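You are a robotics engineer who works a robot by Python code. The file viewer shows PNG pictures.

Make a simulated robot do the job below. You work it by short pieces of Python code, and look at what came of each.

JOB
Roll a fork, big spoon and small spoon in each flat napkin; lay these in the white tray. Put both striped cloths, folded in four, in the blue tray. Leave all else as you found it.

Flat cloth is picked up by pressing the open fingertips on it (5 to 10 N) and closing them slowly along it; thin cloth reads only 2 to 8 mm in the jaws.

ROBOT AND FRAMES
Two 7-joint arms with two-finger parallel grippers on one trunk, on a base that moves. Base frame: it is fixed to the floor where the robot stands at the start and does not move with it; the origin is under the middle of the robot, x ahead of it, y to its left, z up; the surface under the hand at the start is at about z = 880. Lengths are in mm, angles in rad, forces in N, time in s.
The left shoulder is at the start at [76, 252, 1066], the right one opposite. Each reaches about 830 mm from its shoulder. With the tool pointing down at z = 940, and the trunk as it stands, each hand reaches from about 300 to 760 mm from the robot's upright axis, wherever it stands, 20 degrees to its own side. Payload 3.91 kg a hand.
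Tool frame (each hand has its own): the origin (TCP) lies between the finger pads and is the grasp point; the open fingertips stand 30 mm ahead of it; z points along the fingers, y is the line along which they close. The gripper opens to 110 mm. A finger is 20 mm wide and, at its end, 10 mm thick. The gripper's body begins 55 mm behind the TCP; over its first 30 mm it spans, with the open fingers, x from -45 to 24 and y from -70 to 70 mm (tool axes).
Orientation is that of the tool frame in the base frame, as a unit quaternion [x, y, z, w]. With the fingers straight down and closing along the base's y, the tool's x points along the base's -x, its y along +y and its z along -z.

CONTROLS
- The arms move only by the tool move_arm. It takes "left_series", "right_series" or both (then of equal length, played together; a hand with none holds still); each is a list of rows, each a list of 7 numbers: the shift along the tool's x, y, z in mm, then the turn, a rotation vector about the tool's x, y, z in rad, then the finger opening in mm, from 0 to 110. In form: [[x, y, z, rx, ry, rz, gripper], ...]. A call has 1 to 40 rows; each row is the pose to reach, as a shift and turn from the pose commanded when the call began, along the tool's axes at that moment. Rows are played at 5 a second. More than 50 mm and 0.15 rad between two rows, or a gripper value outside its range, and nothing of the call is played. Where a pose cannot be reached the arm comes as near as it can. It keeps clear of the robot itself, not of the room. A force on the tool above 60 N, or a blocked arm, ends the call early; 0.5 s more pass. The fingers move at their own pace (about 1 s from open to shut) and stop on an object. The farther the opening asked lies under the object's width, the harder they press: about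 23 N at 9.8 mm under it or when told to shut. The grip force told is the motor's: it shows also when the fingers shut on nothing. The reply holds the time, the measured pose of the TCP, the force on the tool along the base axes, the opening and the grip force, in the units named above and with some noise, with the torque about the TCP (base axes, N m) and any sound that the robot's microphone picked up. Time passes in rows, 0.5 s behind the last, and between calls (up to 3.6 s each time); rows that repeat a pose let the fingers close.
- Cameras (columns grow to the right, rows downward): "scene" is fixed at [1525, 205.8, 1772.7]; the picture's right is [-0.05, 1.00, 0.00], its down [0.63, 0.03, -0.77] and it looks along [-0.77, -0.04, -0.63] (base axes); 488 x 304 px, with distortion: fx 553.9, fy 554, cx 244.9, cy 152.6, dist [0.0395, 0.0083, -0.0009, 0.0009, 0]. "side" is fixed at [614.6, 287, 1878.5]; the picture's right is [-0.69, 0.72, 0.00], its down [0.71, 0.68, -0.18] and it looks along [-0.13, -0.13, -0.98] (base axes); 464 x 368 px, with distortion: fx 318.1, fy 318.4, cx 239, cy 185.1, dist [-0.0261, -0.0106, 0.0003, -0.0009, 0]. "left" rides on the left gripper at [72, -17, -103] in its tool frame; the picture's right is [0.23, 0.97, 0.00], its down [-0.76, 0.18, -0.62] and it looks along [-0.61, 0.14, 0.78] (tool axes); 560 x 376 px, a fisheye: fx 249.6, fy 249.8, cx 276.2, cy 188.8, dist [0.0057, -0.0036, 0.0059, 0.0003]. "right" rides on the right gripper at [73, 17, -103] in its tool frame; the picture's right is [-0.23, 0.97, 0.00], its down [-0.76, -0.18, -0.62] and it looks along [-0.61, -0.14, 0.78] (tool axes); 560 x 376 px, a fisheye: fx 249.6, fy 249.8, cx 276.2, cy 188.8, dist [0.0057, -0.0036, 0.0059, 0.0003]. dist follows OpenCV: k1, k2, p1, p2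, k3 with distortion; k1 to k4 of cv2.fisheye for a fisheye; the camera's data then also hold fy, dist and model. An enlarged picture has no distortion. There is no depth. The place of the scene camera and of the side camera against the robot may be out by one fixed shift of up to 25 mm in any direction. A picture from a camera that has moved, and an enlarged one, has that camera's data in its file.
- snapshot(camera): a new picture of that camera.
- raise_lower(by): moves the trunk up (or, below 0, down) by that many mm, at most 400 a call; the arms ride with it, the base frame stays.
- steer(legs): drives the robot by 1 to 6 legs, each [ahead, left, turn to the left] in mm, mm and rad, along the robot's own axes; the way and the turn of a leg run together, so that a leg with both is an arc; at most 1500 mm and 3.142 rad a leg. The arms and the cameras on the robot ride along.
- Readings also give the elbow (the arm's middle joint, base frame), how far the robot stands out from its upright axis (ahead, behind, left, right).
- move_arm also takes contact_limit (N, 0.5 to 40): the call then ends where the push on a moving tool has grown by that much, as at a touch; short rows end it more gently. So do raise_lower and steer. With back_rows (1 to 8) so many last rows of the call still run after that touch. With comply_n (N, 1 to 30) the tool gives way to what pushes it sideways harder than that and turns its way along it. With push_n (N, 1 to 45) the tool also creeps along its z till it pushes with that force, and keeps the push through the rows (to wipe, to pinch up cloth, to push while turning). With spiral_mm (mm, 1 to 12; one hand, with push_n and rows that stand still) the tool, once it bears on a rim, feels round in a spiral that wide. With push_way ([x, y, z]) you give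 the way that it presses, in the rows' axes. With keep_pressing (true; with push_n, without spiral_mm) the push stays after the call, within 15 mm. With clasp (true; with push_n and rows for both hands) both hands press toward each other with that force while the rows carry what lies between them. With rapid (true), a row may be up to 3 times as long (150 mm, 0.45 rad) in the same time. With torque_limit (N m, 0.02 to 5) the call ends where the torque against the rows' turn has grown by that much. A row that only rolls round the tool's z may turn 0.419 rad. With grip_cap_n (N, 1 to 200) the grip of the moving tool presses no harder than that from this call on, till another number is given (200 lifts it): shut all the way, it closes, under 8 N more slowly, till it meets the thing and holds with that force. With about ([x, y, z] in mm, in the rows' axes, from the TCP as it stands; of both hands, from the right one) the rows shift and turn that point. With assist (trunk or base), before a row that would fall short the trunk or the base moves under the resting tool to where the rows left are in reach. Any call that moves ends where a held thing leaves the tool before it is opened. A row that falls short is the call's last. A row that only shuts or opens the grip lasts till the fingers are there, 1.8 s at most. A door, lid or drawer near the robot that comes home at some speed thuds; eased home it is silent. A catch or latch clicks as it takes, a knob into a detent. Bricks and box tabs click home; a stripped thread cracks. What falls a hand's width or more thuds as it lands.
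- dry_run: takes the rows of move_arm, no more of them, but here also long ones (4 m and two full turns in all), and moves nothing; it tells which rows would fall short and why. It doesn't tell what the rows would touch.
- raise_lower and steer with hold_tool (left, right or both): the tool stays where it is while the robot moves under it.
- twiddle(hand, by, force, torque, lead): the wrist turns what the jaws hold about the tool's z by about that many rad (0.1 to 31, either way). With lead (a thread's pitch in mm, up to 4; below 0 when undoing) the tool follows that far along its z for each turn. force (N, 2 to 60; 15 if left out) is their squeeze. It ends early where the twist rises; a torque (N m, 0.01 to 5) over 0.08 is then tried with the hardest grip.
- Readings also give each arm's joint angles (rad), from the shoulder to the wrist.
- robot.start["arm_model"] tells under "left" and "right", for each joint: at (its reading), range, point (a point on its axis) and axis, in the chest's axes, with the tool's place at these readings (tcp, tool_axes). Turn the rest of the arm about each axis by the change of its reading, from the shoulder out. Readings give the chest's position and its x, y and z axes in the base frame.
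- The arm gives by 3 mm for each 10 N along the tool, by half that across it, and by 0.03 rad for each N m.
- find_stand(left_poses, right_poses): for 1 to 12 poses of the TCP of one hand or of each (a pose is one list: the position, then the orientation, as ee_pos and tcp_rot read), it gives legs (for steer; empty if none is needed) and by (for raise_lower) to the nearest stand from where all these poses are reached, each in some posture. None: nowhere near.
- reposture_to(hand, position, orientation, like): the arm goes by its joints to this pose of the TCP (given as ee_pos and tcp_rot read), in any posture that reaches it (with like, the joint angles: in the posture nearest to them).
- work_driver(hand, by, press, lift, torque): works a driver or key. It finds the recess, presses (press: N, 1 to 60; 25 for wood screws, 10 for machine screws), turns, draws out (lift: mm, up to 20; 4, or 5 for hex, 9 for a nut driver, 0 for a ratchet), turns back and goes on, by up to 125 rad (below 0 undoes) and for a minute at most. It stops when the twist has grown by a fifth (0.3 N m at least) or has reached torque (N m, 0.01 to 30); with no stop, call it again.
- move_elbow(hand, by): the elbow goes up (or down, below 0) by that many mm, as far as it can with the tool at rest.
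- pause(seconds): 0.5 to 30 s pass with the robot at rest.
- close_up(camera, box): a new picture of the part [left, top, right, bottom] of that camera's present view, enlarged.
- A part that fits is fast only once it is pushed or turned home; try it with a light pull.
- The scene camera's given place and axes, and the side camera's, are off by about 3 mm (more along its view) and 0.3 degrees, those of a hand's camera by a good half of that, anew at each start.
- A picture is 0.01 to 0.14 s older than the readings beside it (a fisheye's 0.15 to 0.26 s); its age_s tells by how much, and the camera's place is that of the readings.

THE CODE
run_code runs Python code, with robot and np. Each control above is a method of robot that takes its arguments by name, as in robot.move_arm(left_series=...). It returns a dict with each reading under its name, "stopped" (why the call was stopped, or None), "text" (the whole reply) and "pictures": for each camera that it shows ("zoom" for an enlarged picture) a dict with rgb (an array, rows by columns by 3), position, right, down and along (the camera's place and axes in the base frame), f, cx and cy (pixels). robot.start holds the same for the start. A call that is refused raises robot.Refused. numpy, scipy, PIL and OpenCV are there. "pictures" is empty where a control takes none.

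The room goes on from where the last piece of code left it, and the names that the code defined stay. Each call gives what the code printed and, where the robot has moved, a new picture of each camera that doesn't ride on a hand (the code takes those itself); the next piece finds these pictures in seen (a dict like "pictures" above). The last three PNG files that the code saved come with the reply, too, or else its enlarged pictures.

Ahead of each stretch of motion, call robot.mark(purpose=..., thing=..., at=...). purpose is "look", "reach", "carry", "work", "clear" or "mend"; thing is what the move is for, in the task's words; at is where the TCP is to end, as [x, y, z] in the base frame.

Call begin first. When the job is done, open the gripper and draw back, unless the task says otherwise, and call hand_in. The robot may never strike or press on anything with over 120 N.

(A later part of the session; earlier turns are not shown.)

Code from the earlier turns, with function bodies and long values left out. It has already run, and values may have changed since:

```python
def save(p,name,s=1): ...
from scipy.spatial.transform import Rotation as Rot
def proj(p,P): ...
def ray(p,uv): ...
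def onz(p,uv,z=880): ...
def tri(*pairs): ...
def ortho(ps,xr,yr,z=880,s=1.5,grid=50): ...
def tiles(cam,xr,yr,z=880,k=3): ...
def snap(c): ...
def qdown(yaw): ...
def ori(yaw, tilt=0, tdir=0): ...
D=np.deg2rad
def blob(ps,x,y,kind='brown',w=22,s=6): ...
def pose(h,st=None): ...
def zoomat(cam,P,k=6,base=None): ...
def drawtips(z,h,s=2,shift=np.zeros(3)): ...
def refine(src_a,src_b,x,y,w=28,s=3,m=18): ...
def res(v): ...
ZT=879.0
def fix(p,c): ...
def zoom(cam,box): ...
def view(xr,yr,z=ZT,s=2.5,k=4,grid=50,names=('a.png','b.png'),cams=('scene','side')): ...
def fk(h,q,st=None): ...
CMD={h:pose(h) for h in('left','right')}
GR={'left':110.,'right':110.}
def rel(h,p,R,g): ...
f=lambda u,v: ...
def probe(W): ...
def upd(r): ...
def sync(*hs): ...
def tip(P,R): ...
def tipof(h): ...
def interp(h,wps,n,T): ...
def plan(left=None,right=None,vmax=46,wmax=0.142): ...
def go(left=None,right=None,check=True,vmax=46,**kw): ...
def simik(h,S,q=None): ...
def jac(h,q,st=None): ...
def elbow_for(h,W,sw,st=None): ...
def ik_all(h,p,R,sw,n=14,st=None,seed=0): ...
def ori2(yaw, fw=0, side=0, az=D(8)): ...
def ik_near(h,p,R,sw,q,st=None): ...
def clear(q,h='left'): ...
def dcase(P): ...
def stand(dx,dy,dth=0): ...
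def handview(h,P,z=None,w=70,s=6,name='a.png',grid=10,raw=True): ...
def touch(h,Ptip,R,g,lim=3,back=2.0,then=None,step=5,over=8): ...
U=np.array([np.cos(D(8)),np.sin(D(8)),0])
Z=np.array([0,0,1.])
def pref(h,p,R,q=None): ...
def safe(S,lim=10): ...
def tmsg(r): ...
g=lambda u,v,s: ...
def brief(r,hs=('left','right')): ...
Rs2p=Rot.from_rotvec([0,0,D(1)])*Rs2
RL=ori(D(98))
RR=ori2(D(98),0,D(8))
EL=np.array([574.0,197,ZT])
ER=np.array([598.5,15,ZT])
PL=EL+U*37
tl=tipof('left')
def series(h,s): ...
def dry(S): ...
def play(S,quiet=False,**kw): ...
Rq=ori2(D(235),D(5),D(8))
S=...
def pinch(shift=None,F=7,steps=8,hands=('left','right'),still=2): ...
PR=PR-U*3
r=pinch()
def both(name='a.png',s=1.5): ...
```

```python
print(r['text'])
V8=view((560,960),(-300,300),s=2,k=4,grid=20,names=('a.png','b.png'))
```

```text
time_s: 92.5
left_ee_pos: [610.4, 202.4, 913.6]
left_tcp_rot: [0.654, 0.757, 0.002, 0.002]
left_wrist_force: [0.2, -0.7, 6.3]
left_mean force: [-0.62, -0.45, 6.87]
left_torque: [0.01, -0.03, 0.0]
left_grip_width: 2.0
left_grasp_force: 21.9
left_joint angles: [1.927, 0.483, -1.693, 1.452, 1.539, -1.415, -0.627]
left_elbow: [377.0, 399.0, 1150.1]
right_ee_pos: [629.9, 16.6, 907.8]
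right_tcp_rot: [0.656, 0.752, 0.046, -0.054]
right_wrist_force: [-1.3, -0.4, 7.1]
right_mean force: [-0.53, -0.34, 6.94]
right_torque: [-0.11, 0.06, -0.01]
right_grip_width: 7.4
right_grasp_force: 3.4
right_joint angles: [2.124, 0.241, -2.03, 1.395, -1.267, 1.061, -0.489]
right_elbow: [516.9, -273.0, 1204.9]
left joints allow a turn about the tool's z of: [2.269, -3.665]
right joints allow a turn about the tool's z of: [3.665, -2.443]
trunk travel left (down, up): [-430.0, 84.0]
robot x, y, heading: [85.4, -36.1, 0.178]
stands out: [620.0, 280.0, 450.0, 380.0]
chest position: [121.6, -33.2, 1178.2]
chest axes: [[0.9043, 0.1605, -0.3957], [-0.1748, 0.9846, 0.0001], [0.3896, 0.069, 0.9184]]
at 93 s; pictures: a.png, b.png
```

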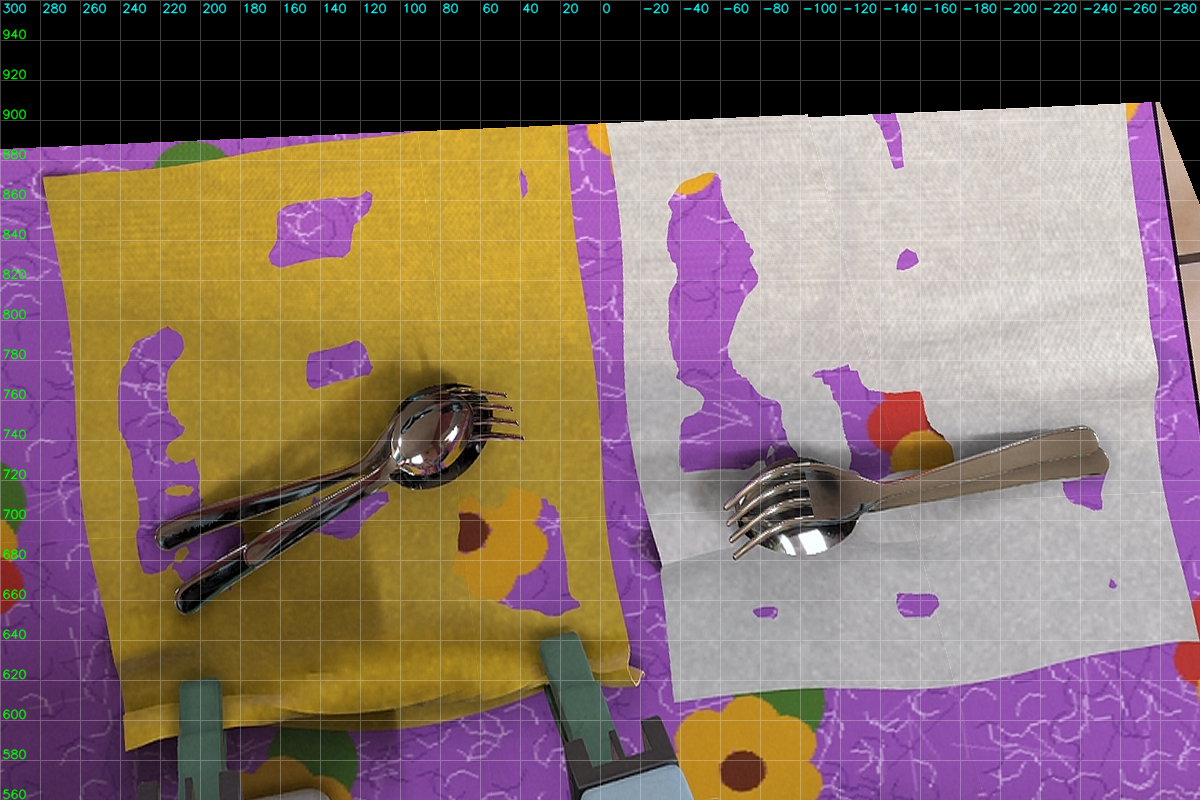

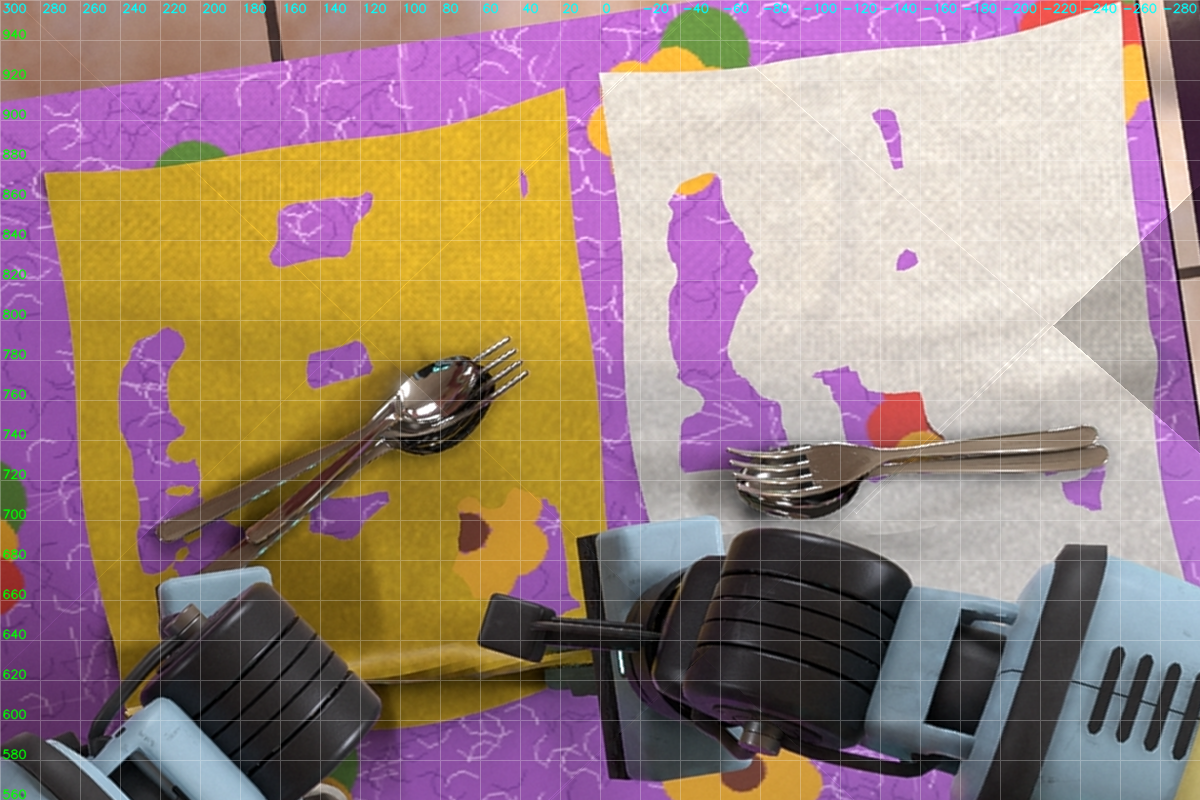

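```python
def safe(S,lim=10):
    if 'left' in S:
        q=None; cs=[]; sub=S['left'][::2]+S['left'][-1:]
        for (p,R,g),(qs,e,err) in zip(sub,simik('left',sub)):
            q=pref('left',p,R,q if q is not None else qs); c=clear(qs) if qs[2]>-2.1 or q is None else clear(q)
            cs.append(round(c))
        print('case clearance',min(cs)); assert min(cs)>lim
    t=dry(S); assert 'every row is in reach' in t,t
    return S
Rst=ori(D(121),D(13),D(31)); PS=np.array([728,131,ZT])
robot.mark(purpose='mend',thing='cutlery on the yellow napkin',at=tip(PS+Z*14,Rst).round().tolist())
tl=tipof('left'); tr=tipof('right')
S=safe(plan(left=[(1.5,tip(tl+Z*4,RL),RL,0),(3.5,tip(tl+Z*7,RL),RL,26),(6,tip(tl+[4,0,45],RL),RL,34),(11,tip(PS+[-15,12,62],Rst),Rst,46),(14,tip(PS+Z*42,Rst),Rst,46)],
            right=[(1.5,tip(tr+Z*4,RR),RR,0),(3.5,tip(tr+Z*7,RR),RR,26),(6,tip(tr+[0,-15,42],RR),RR,34),(10,tip([615,-85,ZT+60],RR),RR,44)]))
r=play(S)
hp=handview('left',PS+Z*18,s=4,w=100)
save(zoomat('scene',[680,110,ZT+20],k=3),'c.png',2)
```

```text
case clearance 35
t 95.8 stopped: None
left [722.1, 128.0, 947.0] F [-0.6, 0.4, 0.7] grip 45.5 0.2 elbow [427.0, 271.9, 1160.8] q [1.97, 0.08, -1.68, 0.92, 1.42, -1.39, -0.33]
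right [615.7, -89.2, 965.7] F [0.2, -0.1, 0.2] grip 44.3 0.0 elbow [492.9, -382.1, 1247.0] q [2.29, 0.57, -2.05, 1.72, -1.27, 1.12, -0.52]
at 96 s; pictures: scene, side, a.png, c.png
```

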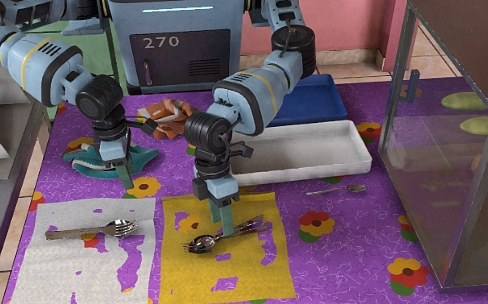

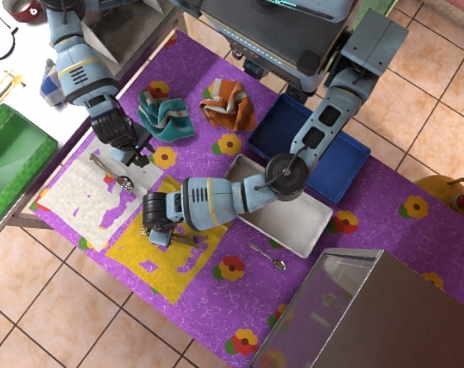

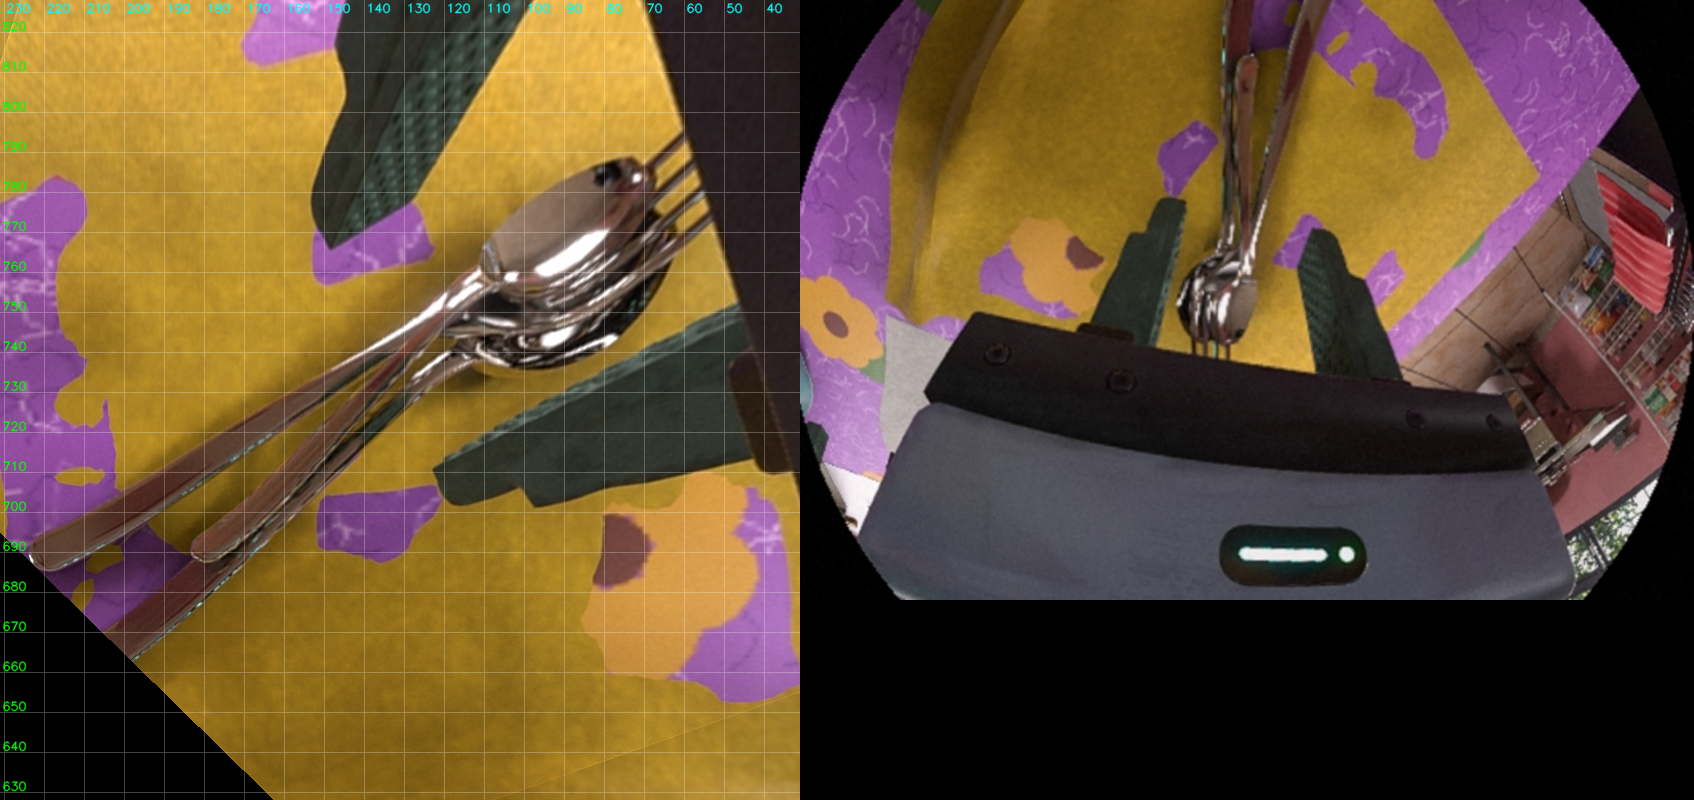

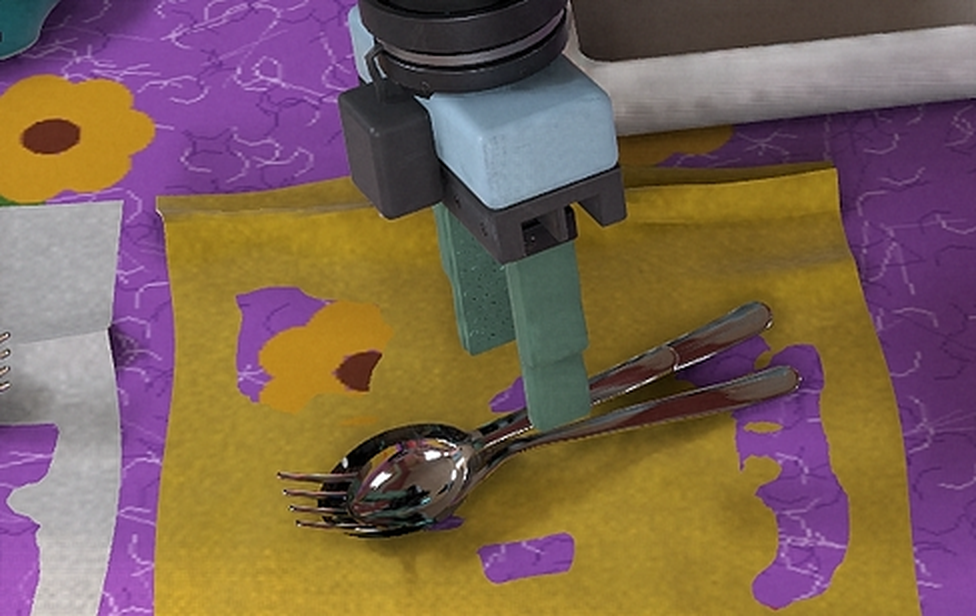

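```python
PS=np.array([733,135,ZT])
r=play(safe(plan(left=[(3,tip(PS+Z*17,Rst),Rst,42),(6,tip(PS+Z*12,Rst),Rst,22),(9,tip(PS+Z*10.5,Rst),Rst,0),(11,tip(PS+Z*10.5,Rst),Rst,0)])))
both(); save(zoomat('scene',[700,110,ZT+20],k=3),'c.png',2)
```

```text
case clearance 150
t 103.1 stopped: None
left [727.7, 132.0, 916.1] F [-1.0, -0.2, 2.6] grip 8.5 2.4 elbow [427.0, 265.0, 1141.9] q [1.91, 0.05, -1.69, 0.85, 1.39, -1.35, -0.36]
   MSG ['left_mean force', 'right_mean force']
at 103 s; pictures: scene, side, a.png, c.png
```

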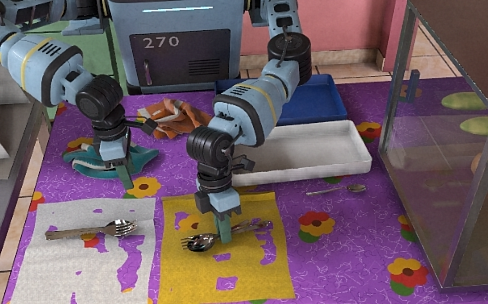

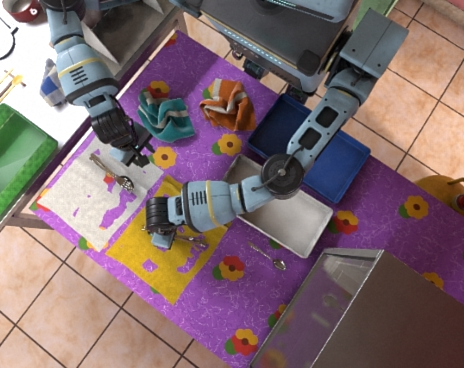

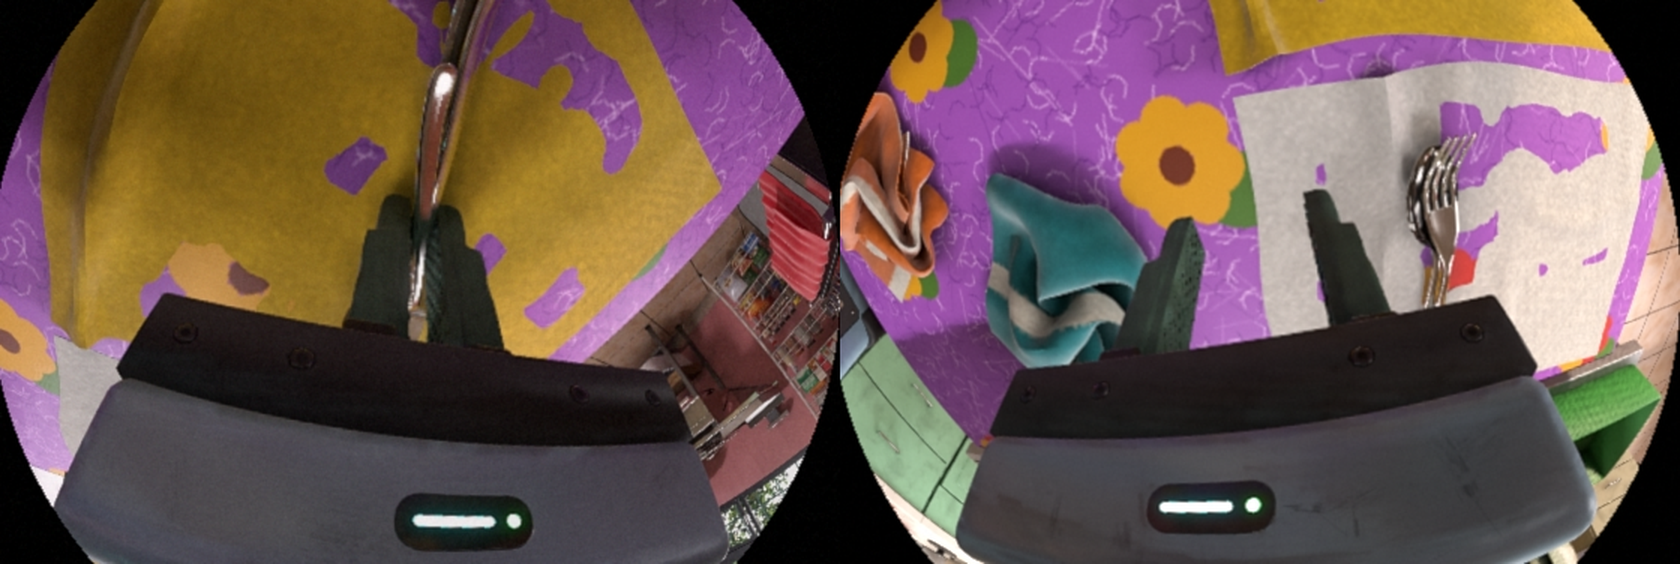

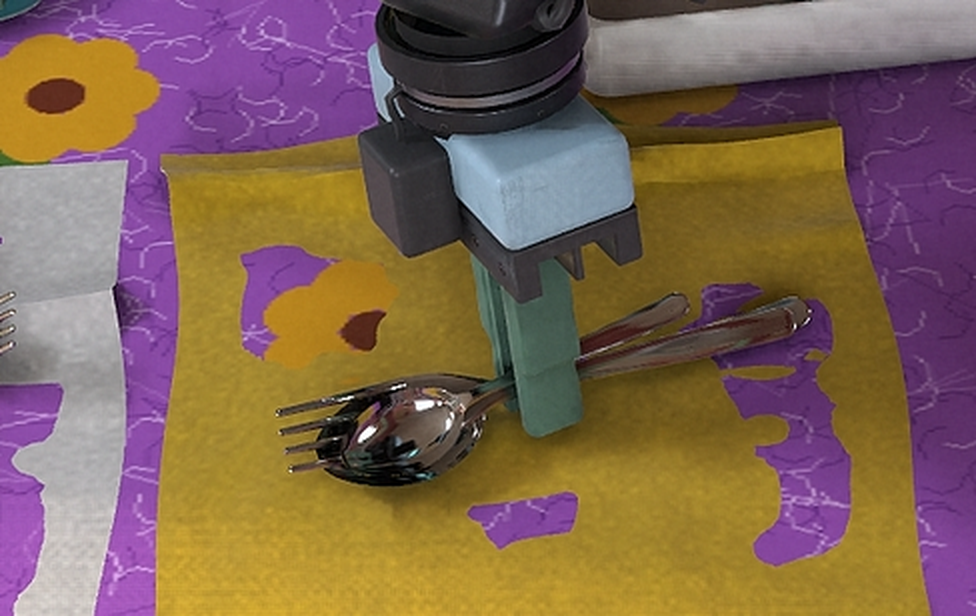

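```python
print(r['text']); print(CMD['left'][0],tipof('left'))
print(open('now.json').read()[:600] if False else '')
save(zoomat('left',PS+Z*15,k=3,base=snap('left')),'a.png',2)
```

```text
time_s: 103.1
left_ee_pos: [727.7, 132.0, 916.1]
left_tcp_rot: [0.488, 0.865, 0.097, 0.057]
left_wrist_force: [-1.0, -0.2, 2.6]
left_mean force: [-0.96, -0.13, 2.7]
left_torque: [-0.01, -0.06, -0.02]
left_grip_width: 8.5
left_grasp_force: 2.4
left_joint angles: [1.911, 0.052, -1.689, 0.852, 1.388, -1.346, -0.363]
left_elbow: [427.0, 265.0, 1141.9]
right_ee_pos: [615.5, -89.3, 965.5]
right_tcp_rot: [0.652, 0.755, 0.047, -0.053]
right_wrist_force: [0.2, -0.1, 0.1]
right_mean force: [0.26, -0.18, 0.04]
right_torque: [0.0, 0.02, 0.0]
right_grip_width: 44.3
right_grasp_force: 0.0
right_joint angles: [2.293, 0.567, -2.046, 1.719, -1.271, 1.115, -0.517]
right_elbow: [492.9, -382.1, 1247.0]
left joints allow a turn about the tool's z of: [2.618, -3.316]
trunk travel left (down, up): [-430.0, 84.0]
robot x, y, heading: [85.5, -36.1, 0.178]
stands out: [710.0, 280.0, 310.0, 480.0]
chest position: [122.5, -32.7, 1177.2]
chest axes: [[0.9031, 0.1603, -0.3984], [-0.1748, 0.9846, 0.0], [0.3923, 0.0696, 0.9172]]
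[727.21537936 131.52424926 918.73110194] [733.5041074  135.36861766 886.86021969]
at 103 s; pictures: a.png
```

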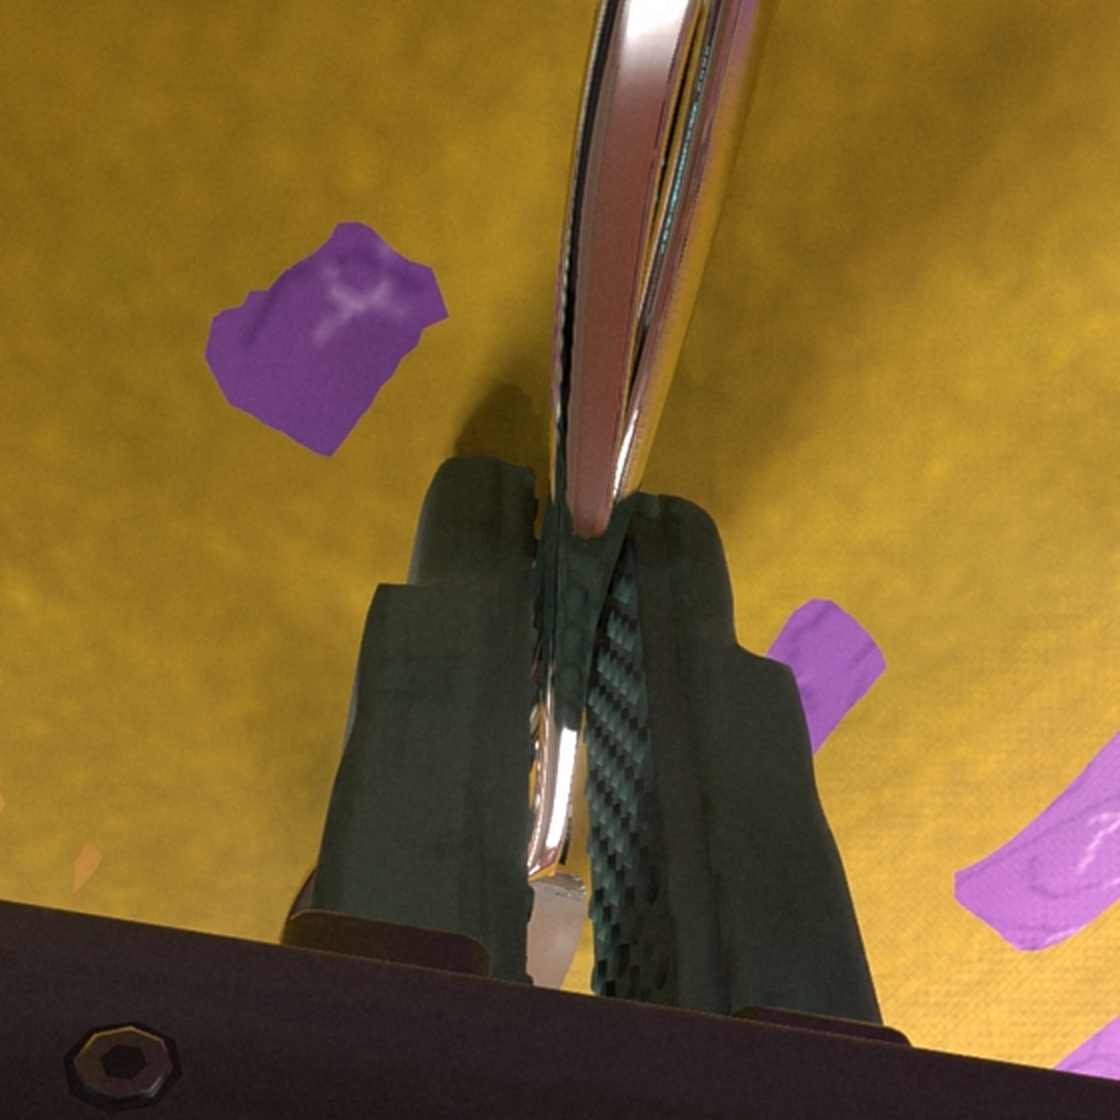

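```python
r=play(plan(left=[(2,tip(PS+Z*19,Rst),Rst,0)]))
both(); save(zoomat('scene',[700,110,ZT+20],k=3),'c.png',2)
```

```text
t 104.1 stopped: None
left [727.3, 132.1, 923.4] F [-0.5, 0.2, 0.0] grip 5.8 22.7 elbow [426.9, 266.0, 1146.0] q [1.92, 0.06, -1.68, 0.86, 1.39, -1.36, -0.36]
at 104 s; pictures: scene, side, a.png, c.png
```

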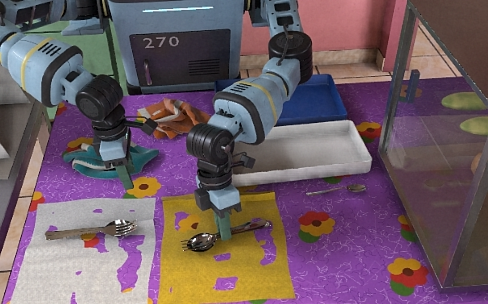

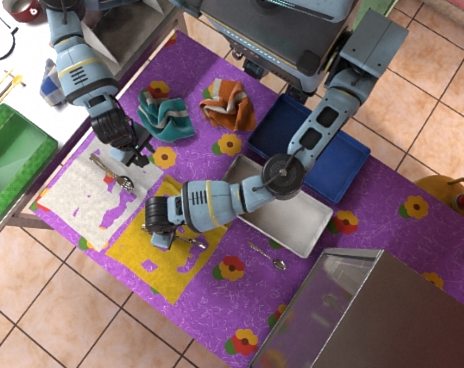

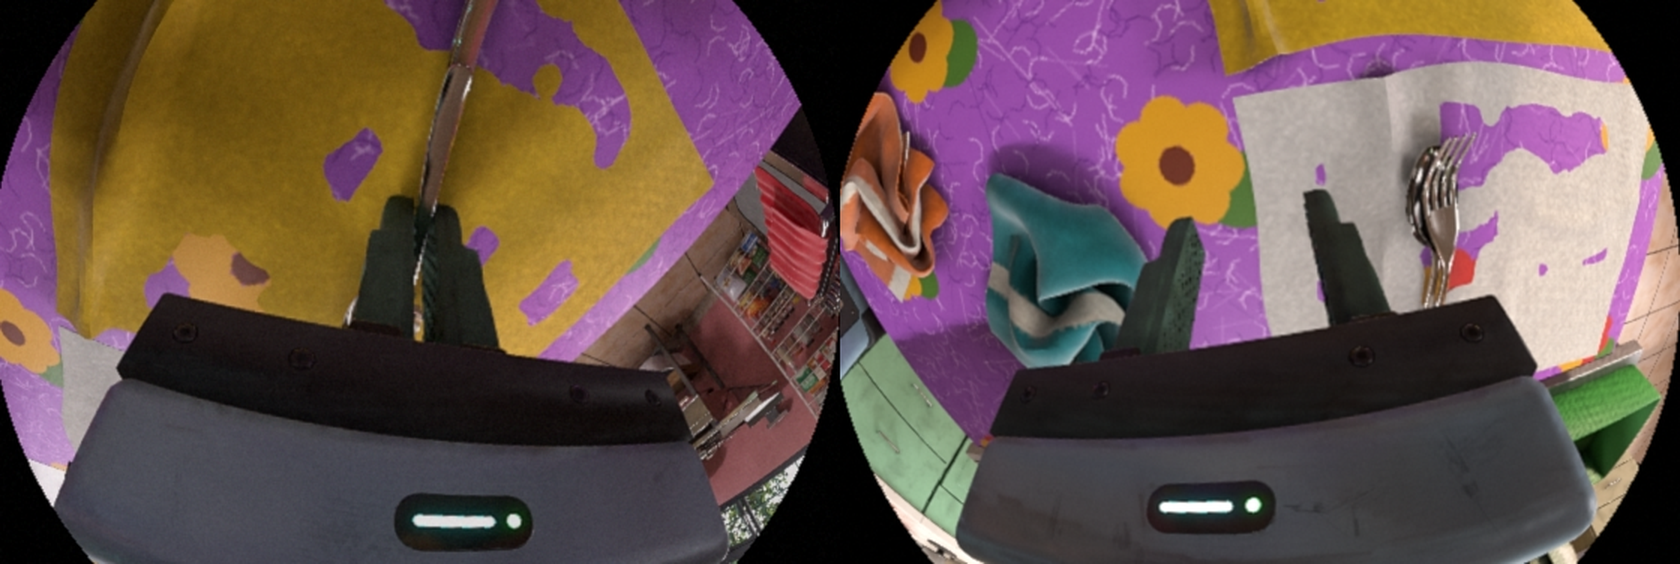

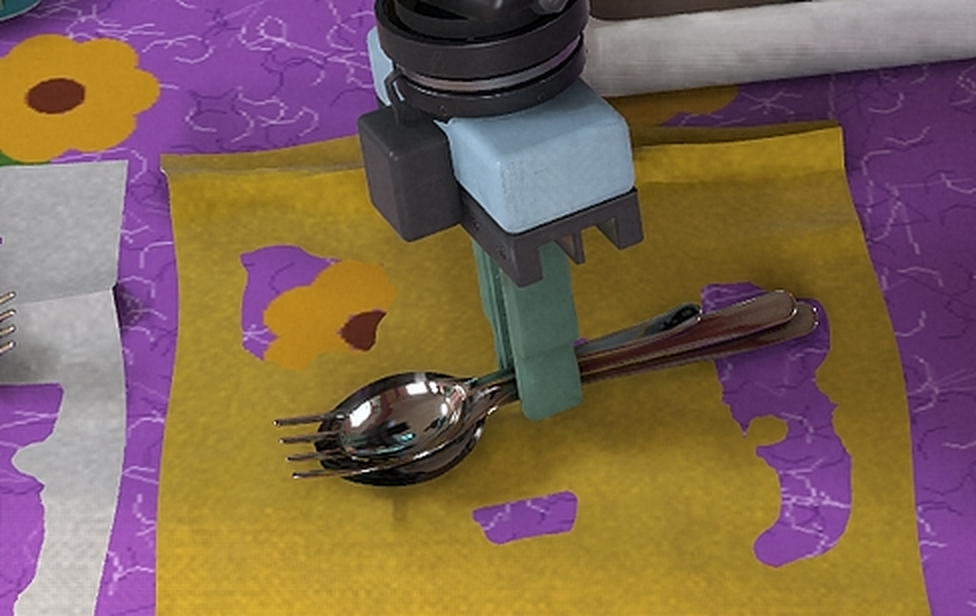

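```python
save(zoomat('scene',[735,125,ZT+15],k=6),'a.png',2.5)
save(zoomat('right',[735,125,ZT+15],k=3,base=snap('right')),'b.png',2)
save(zoomat('left',[715,160,ZT+15],k=2.5,base=snap('left')),'c.png',1.6)
```

```text
at 104 s; pictures: a.png, b.png, c.png
```

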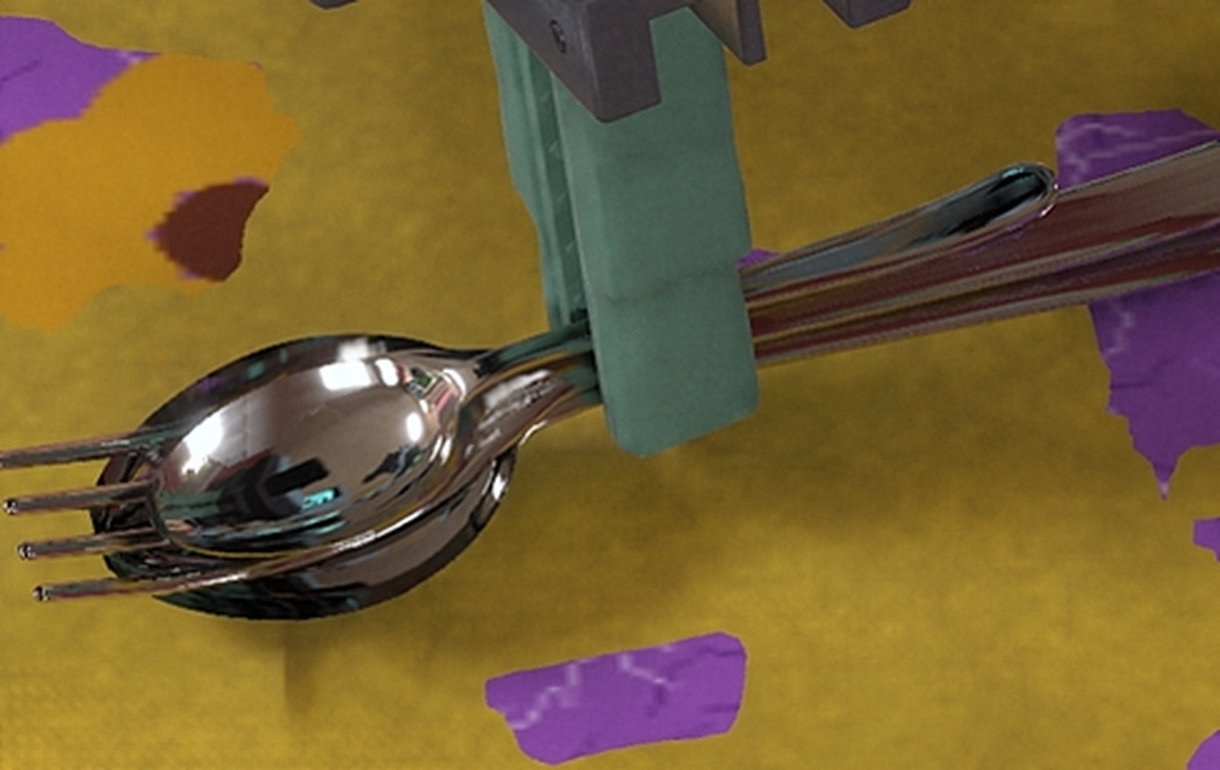

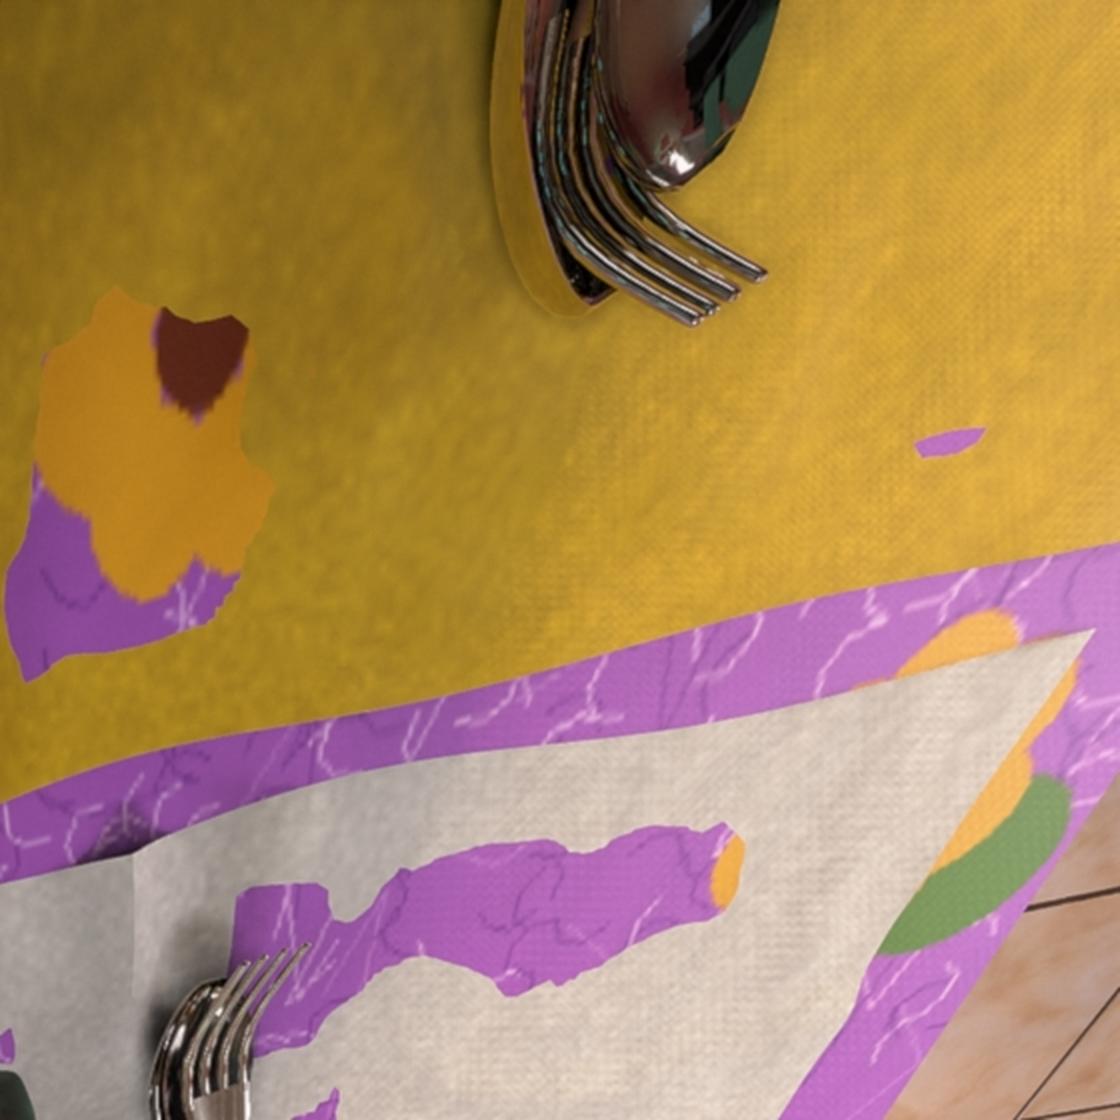

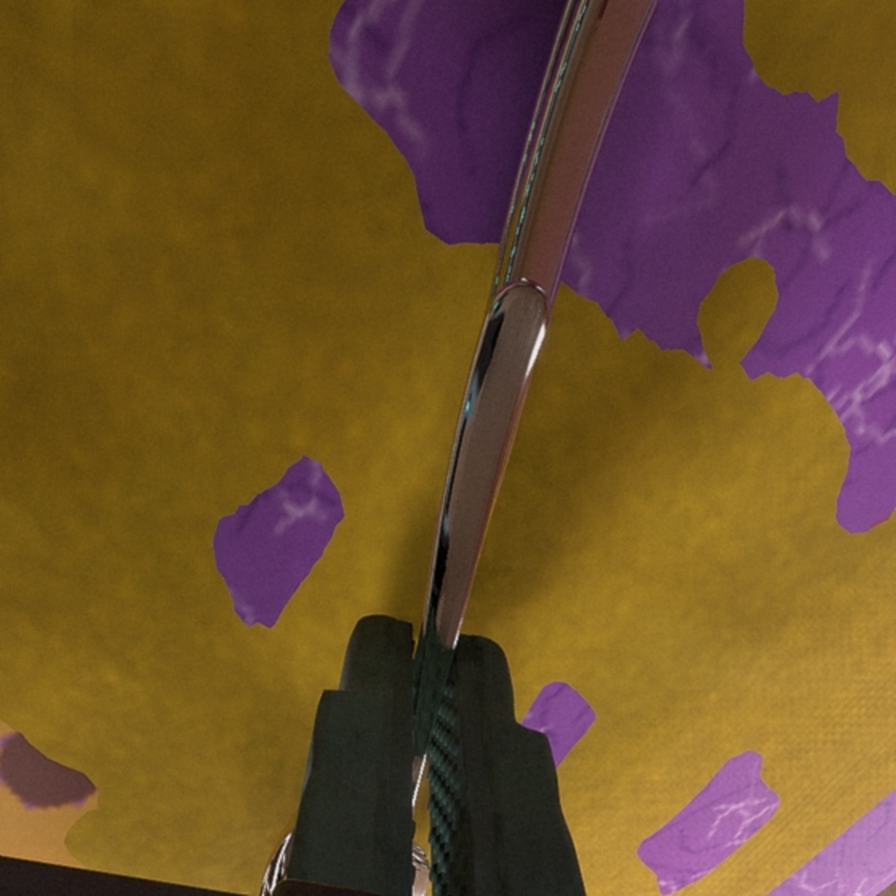

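```python
sync('left'); CMD['left']=(CMD['left'][0],Rst)
Rst2=Rot.from_rotvec([0,0,D(-23)])*Rst; P=np.array([683,119,ZT]); Rmid=Rot.from_rotvec([0,0,D(-8)])*Rst
robot.mark(purpose='mend',thing='cutlery on the yellow napkin',at=tip(P+Z*10,Rst2).round().tolist())
r=play(plan(left=[(2,tip(PS+[-6,-2,22],Rst),Rst,0),(4,tip(PS+[-20,-6,24],Rmid),Rmid,0),(8,tip(P+Z*18,Rst2),Rst2,0),(10,tip(P+Z*12,Rst2),Rst2,0)]))
print(tipof('left'))
both(); save(zoomat('scene',[690,110,ZT+20],k=3),'c.png',2)
```

```text
t 106.3 stopped: None
left [676.7, 118.0, 924.5] F [-0.5, 1.3, 7.8] grip 5.6 23.0 elbow [412.9, 325.0, 1153.0] q [1.94, 0.24, -1.7, 1.27, 1.38, -1.3, -0.52]
[683.53097789 118.78824977 895.29869175]
at 106 s; pictures: scene, side, a.png, c.png
```

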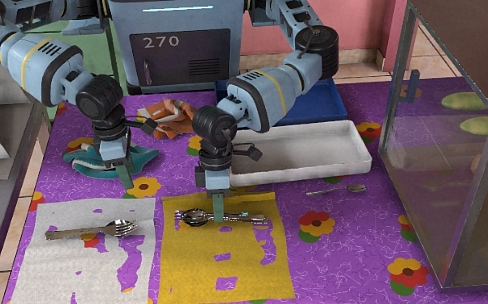

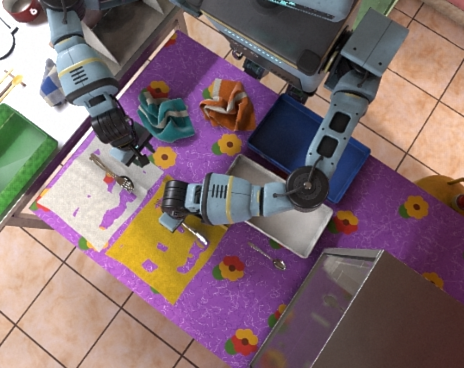

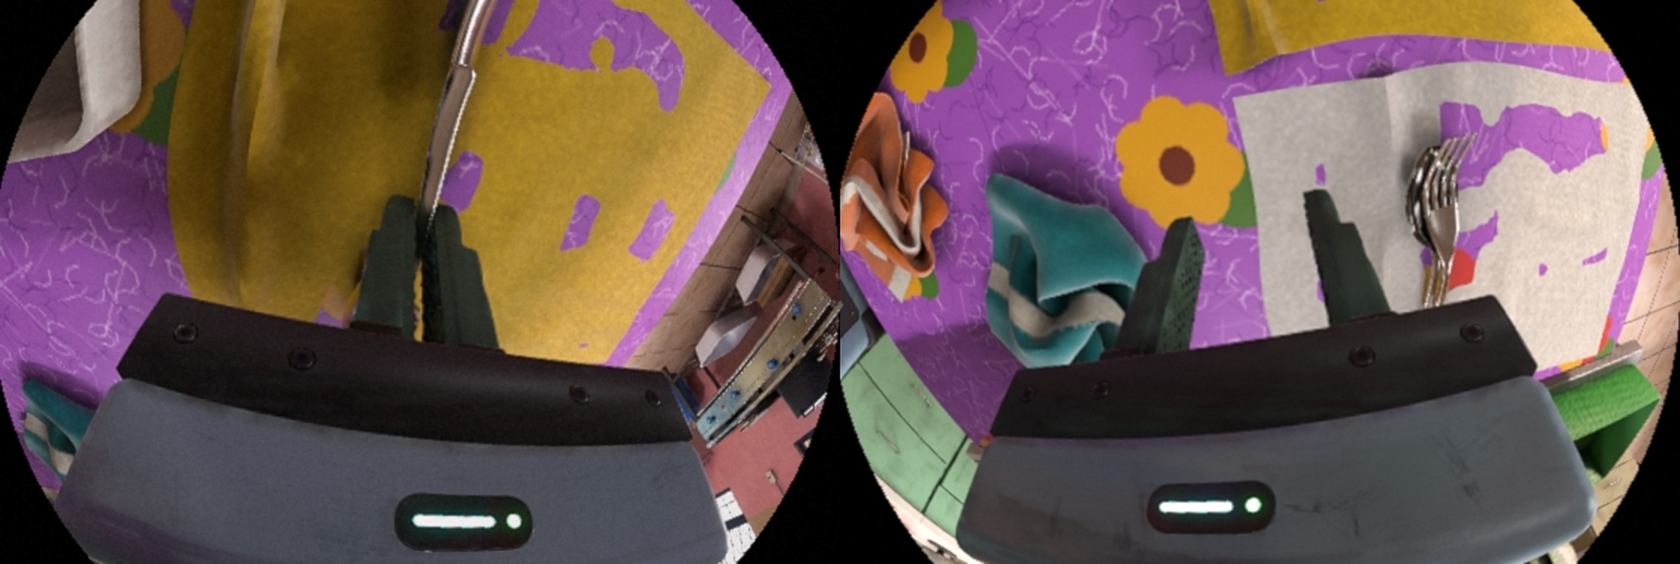

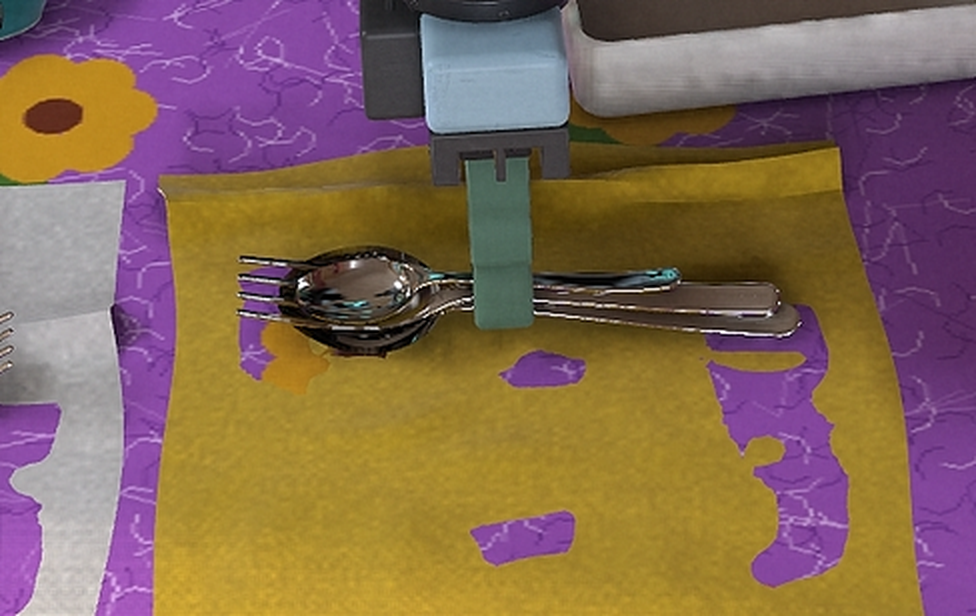

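```python
robot.mark(purpose='reach',thing='yellow napkin, near edge',at=[608,202,912])
tl=tipof('left'); CMD['left']=(CMD['left'][0],Rst2)
PL=np.array([608,202,ZT]); PR=np.array([626,20,ZT])
S=safe(plan(left=[(1.5,tip(P+Z*15,Rst2),Rst2,12),(3,tip(P+Z*18,Rst2),Rst2,24),(5.5,tip(P+[-10,2,55],Rst2),Rst2,30),(10,tip(PL+[5,-5,52],RL),RL,40),(12.5,tip(PL+Z*30,RL),RL,40)],
            right=[(6,*CMD['right'],44),(10.5,tip(PR+[0,-15,40],RR),RR,40),(12.5,tip(PR+Z*22,RR),RR,40)]))
r=play(S)
V8=view((560,780),(-50,270),s=3,k=5,grid=20,names=('a.png',),cams=('scene',))
both('b.png')
```

```text
case clearance 33
t 109.4 stopped: None
left [607.8, 202.0, 939.5] F [-0.3, -0.4, 0.6] grip 39.6 0.0 elbow [375.0, 403.0, 1163.1] q [1.96, 0.5, -1.67, 1.48, 1.57, -1.46, -0.62]
right [626.5, 15.3, 927.2] F [0.1, 0.0, 0.2] grip 40.1 0.0 elbow [516.0, -280.0, 1214.0] q [2.15, 0.26, -2.0, 1.43, -1.27, 1.1, -0.48]
at 109 s; pictures: scene, side, a.png, b.png
```

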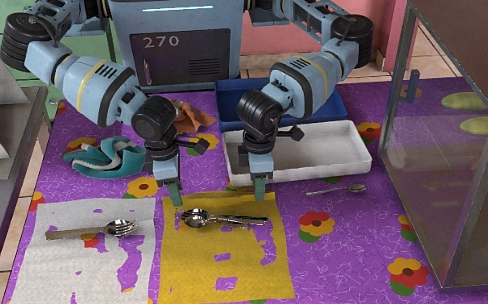

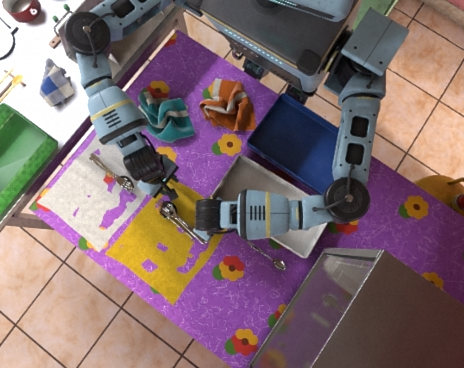

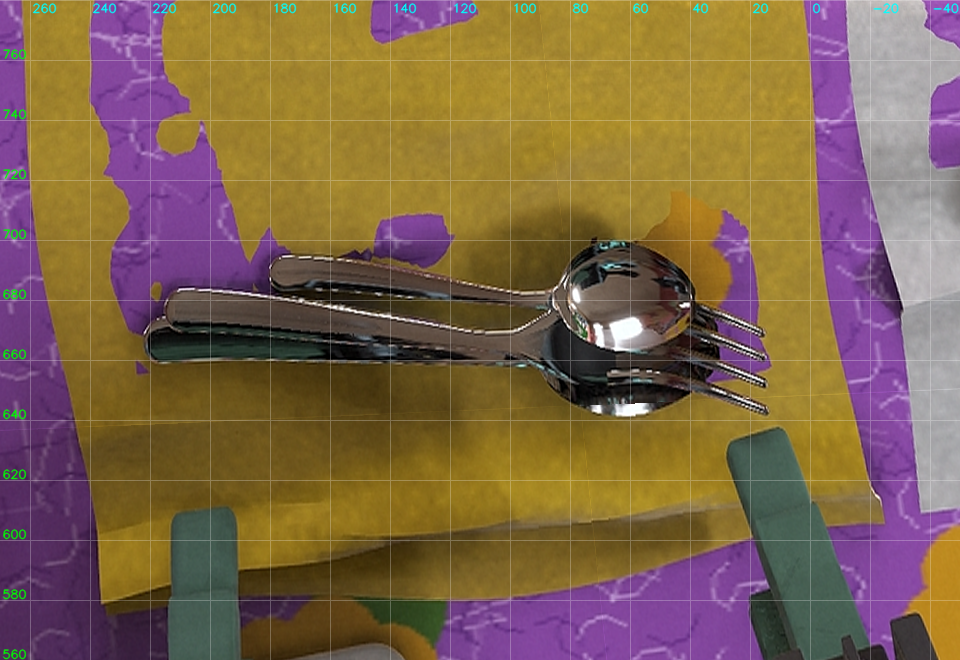

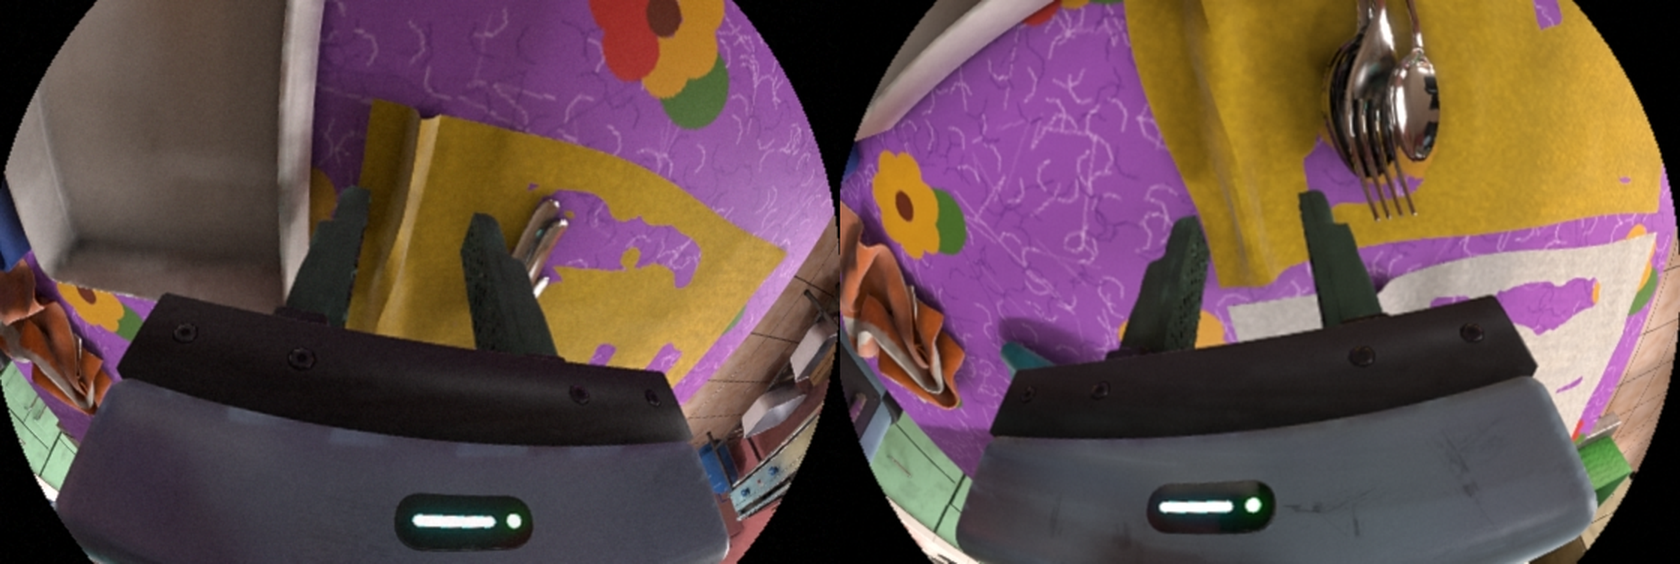

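```python
pl=snap('left'); pr=snap('right')
for p,uvs,dz in((pl,[(414,170),(400,230)],3.5),(pr,[(1232-840,200),(1250-840,255)],-3)):
    for uv in uvs:
        print([ (onz(p,(np.array(uv)+.5)/1.5-.5,ZT+dz+hh).round(1).tolist()) for hh in(6,10,14)])
hp=handview('left',PL+Z*10,s=5,w=55,raw=False); hp2=handview('right',PR+Z*3,s=5,w=55,name='b.png',raw=False)
```

```text
[[603.0, 214.6, 888.5], [602.5, 216.1, 892.5], [601.9, 217.6, 896.5]]
[[607.9, 183.6, 888.5], [607.2, 185.9, 892.5], [606.5, 188.1, 896.5]]
[[615.7, 24.1, 882.0], [616.2, 25.4, 886.0], [616.7, 26.7, 890.0]]
[[621.3, -3.4, 882.0], [621.6, -1.5, 886.0], [621.9, 0.5, 890.0]]
at 109 s; pictures: a.png, b.png
```

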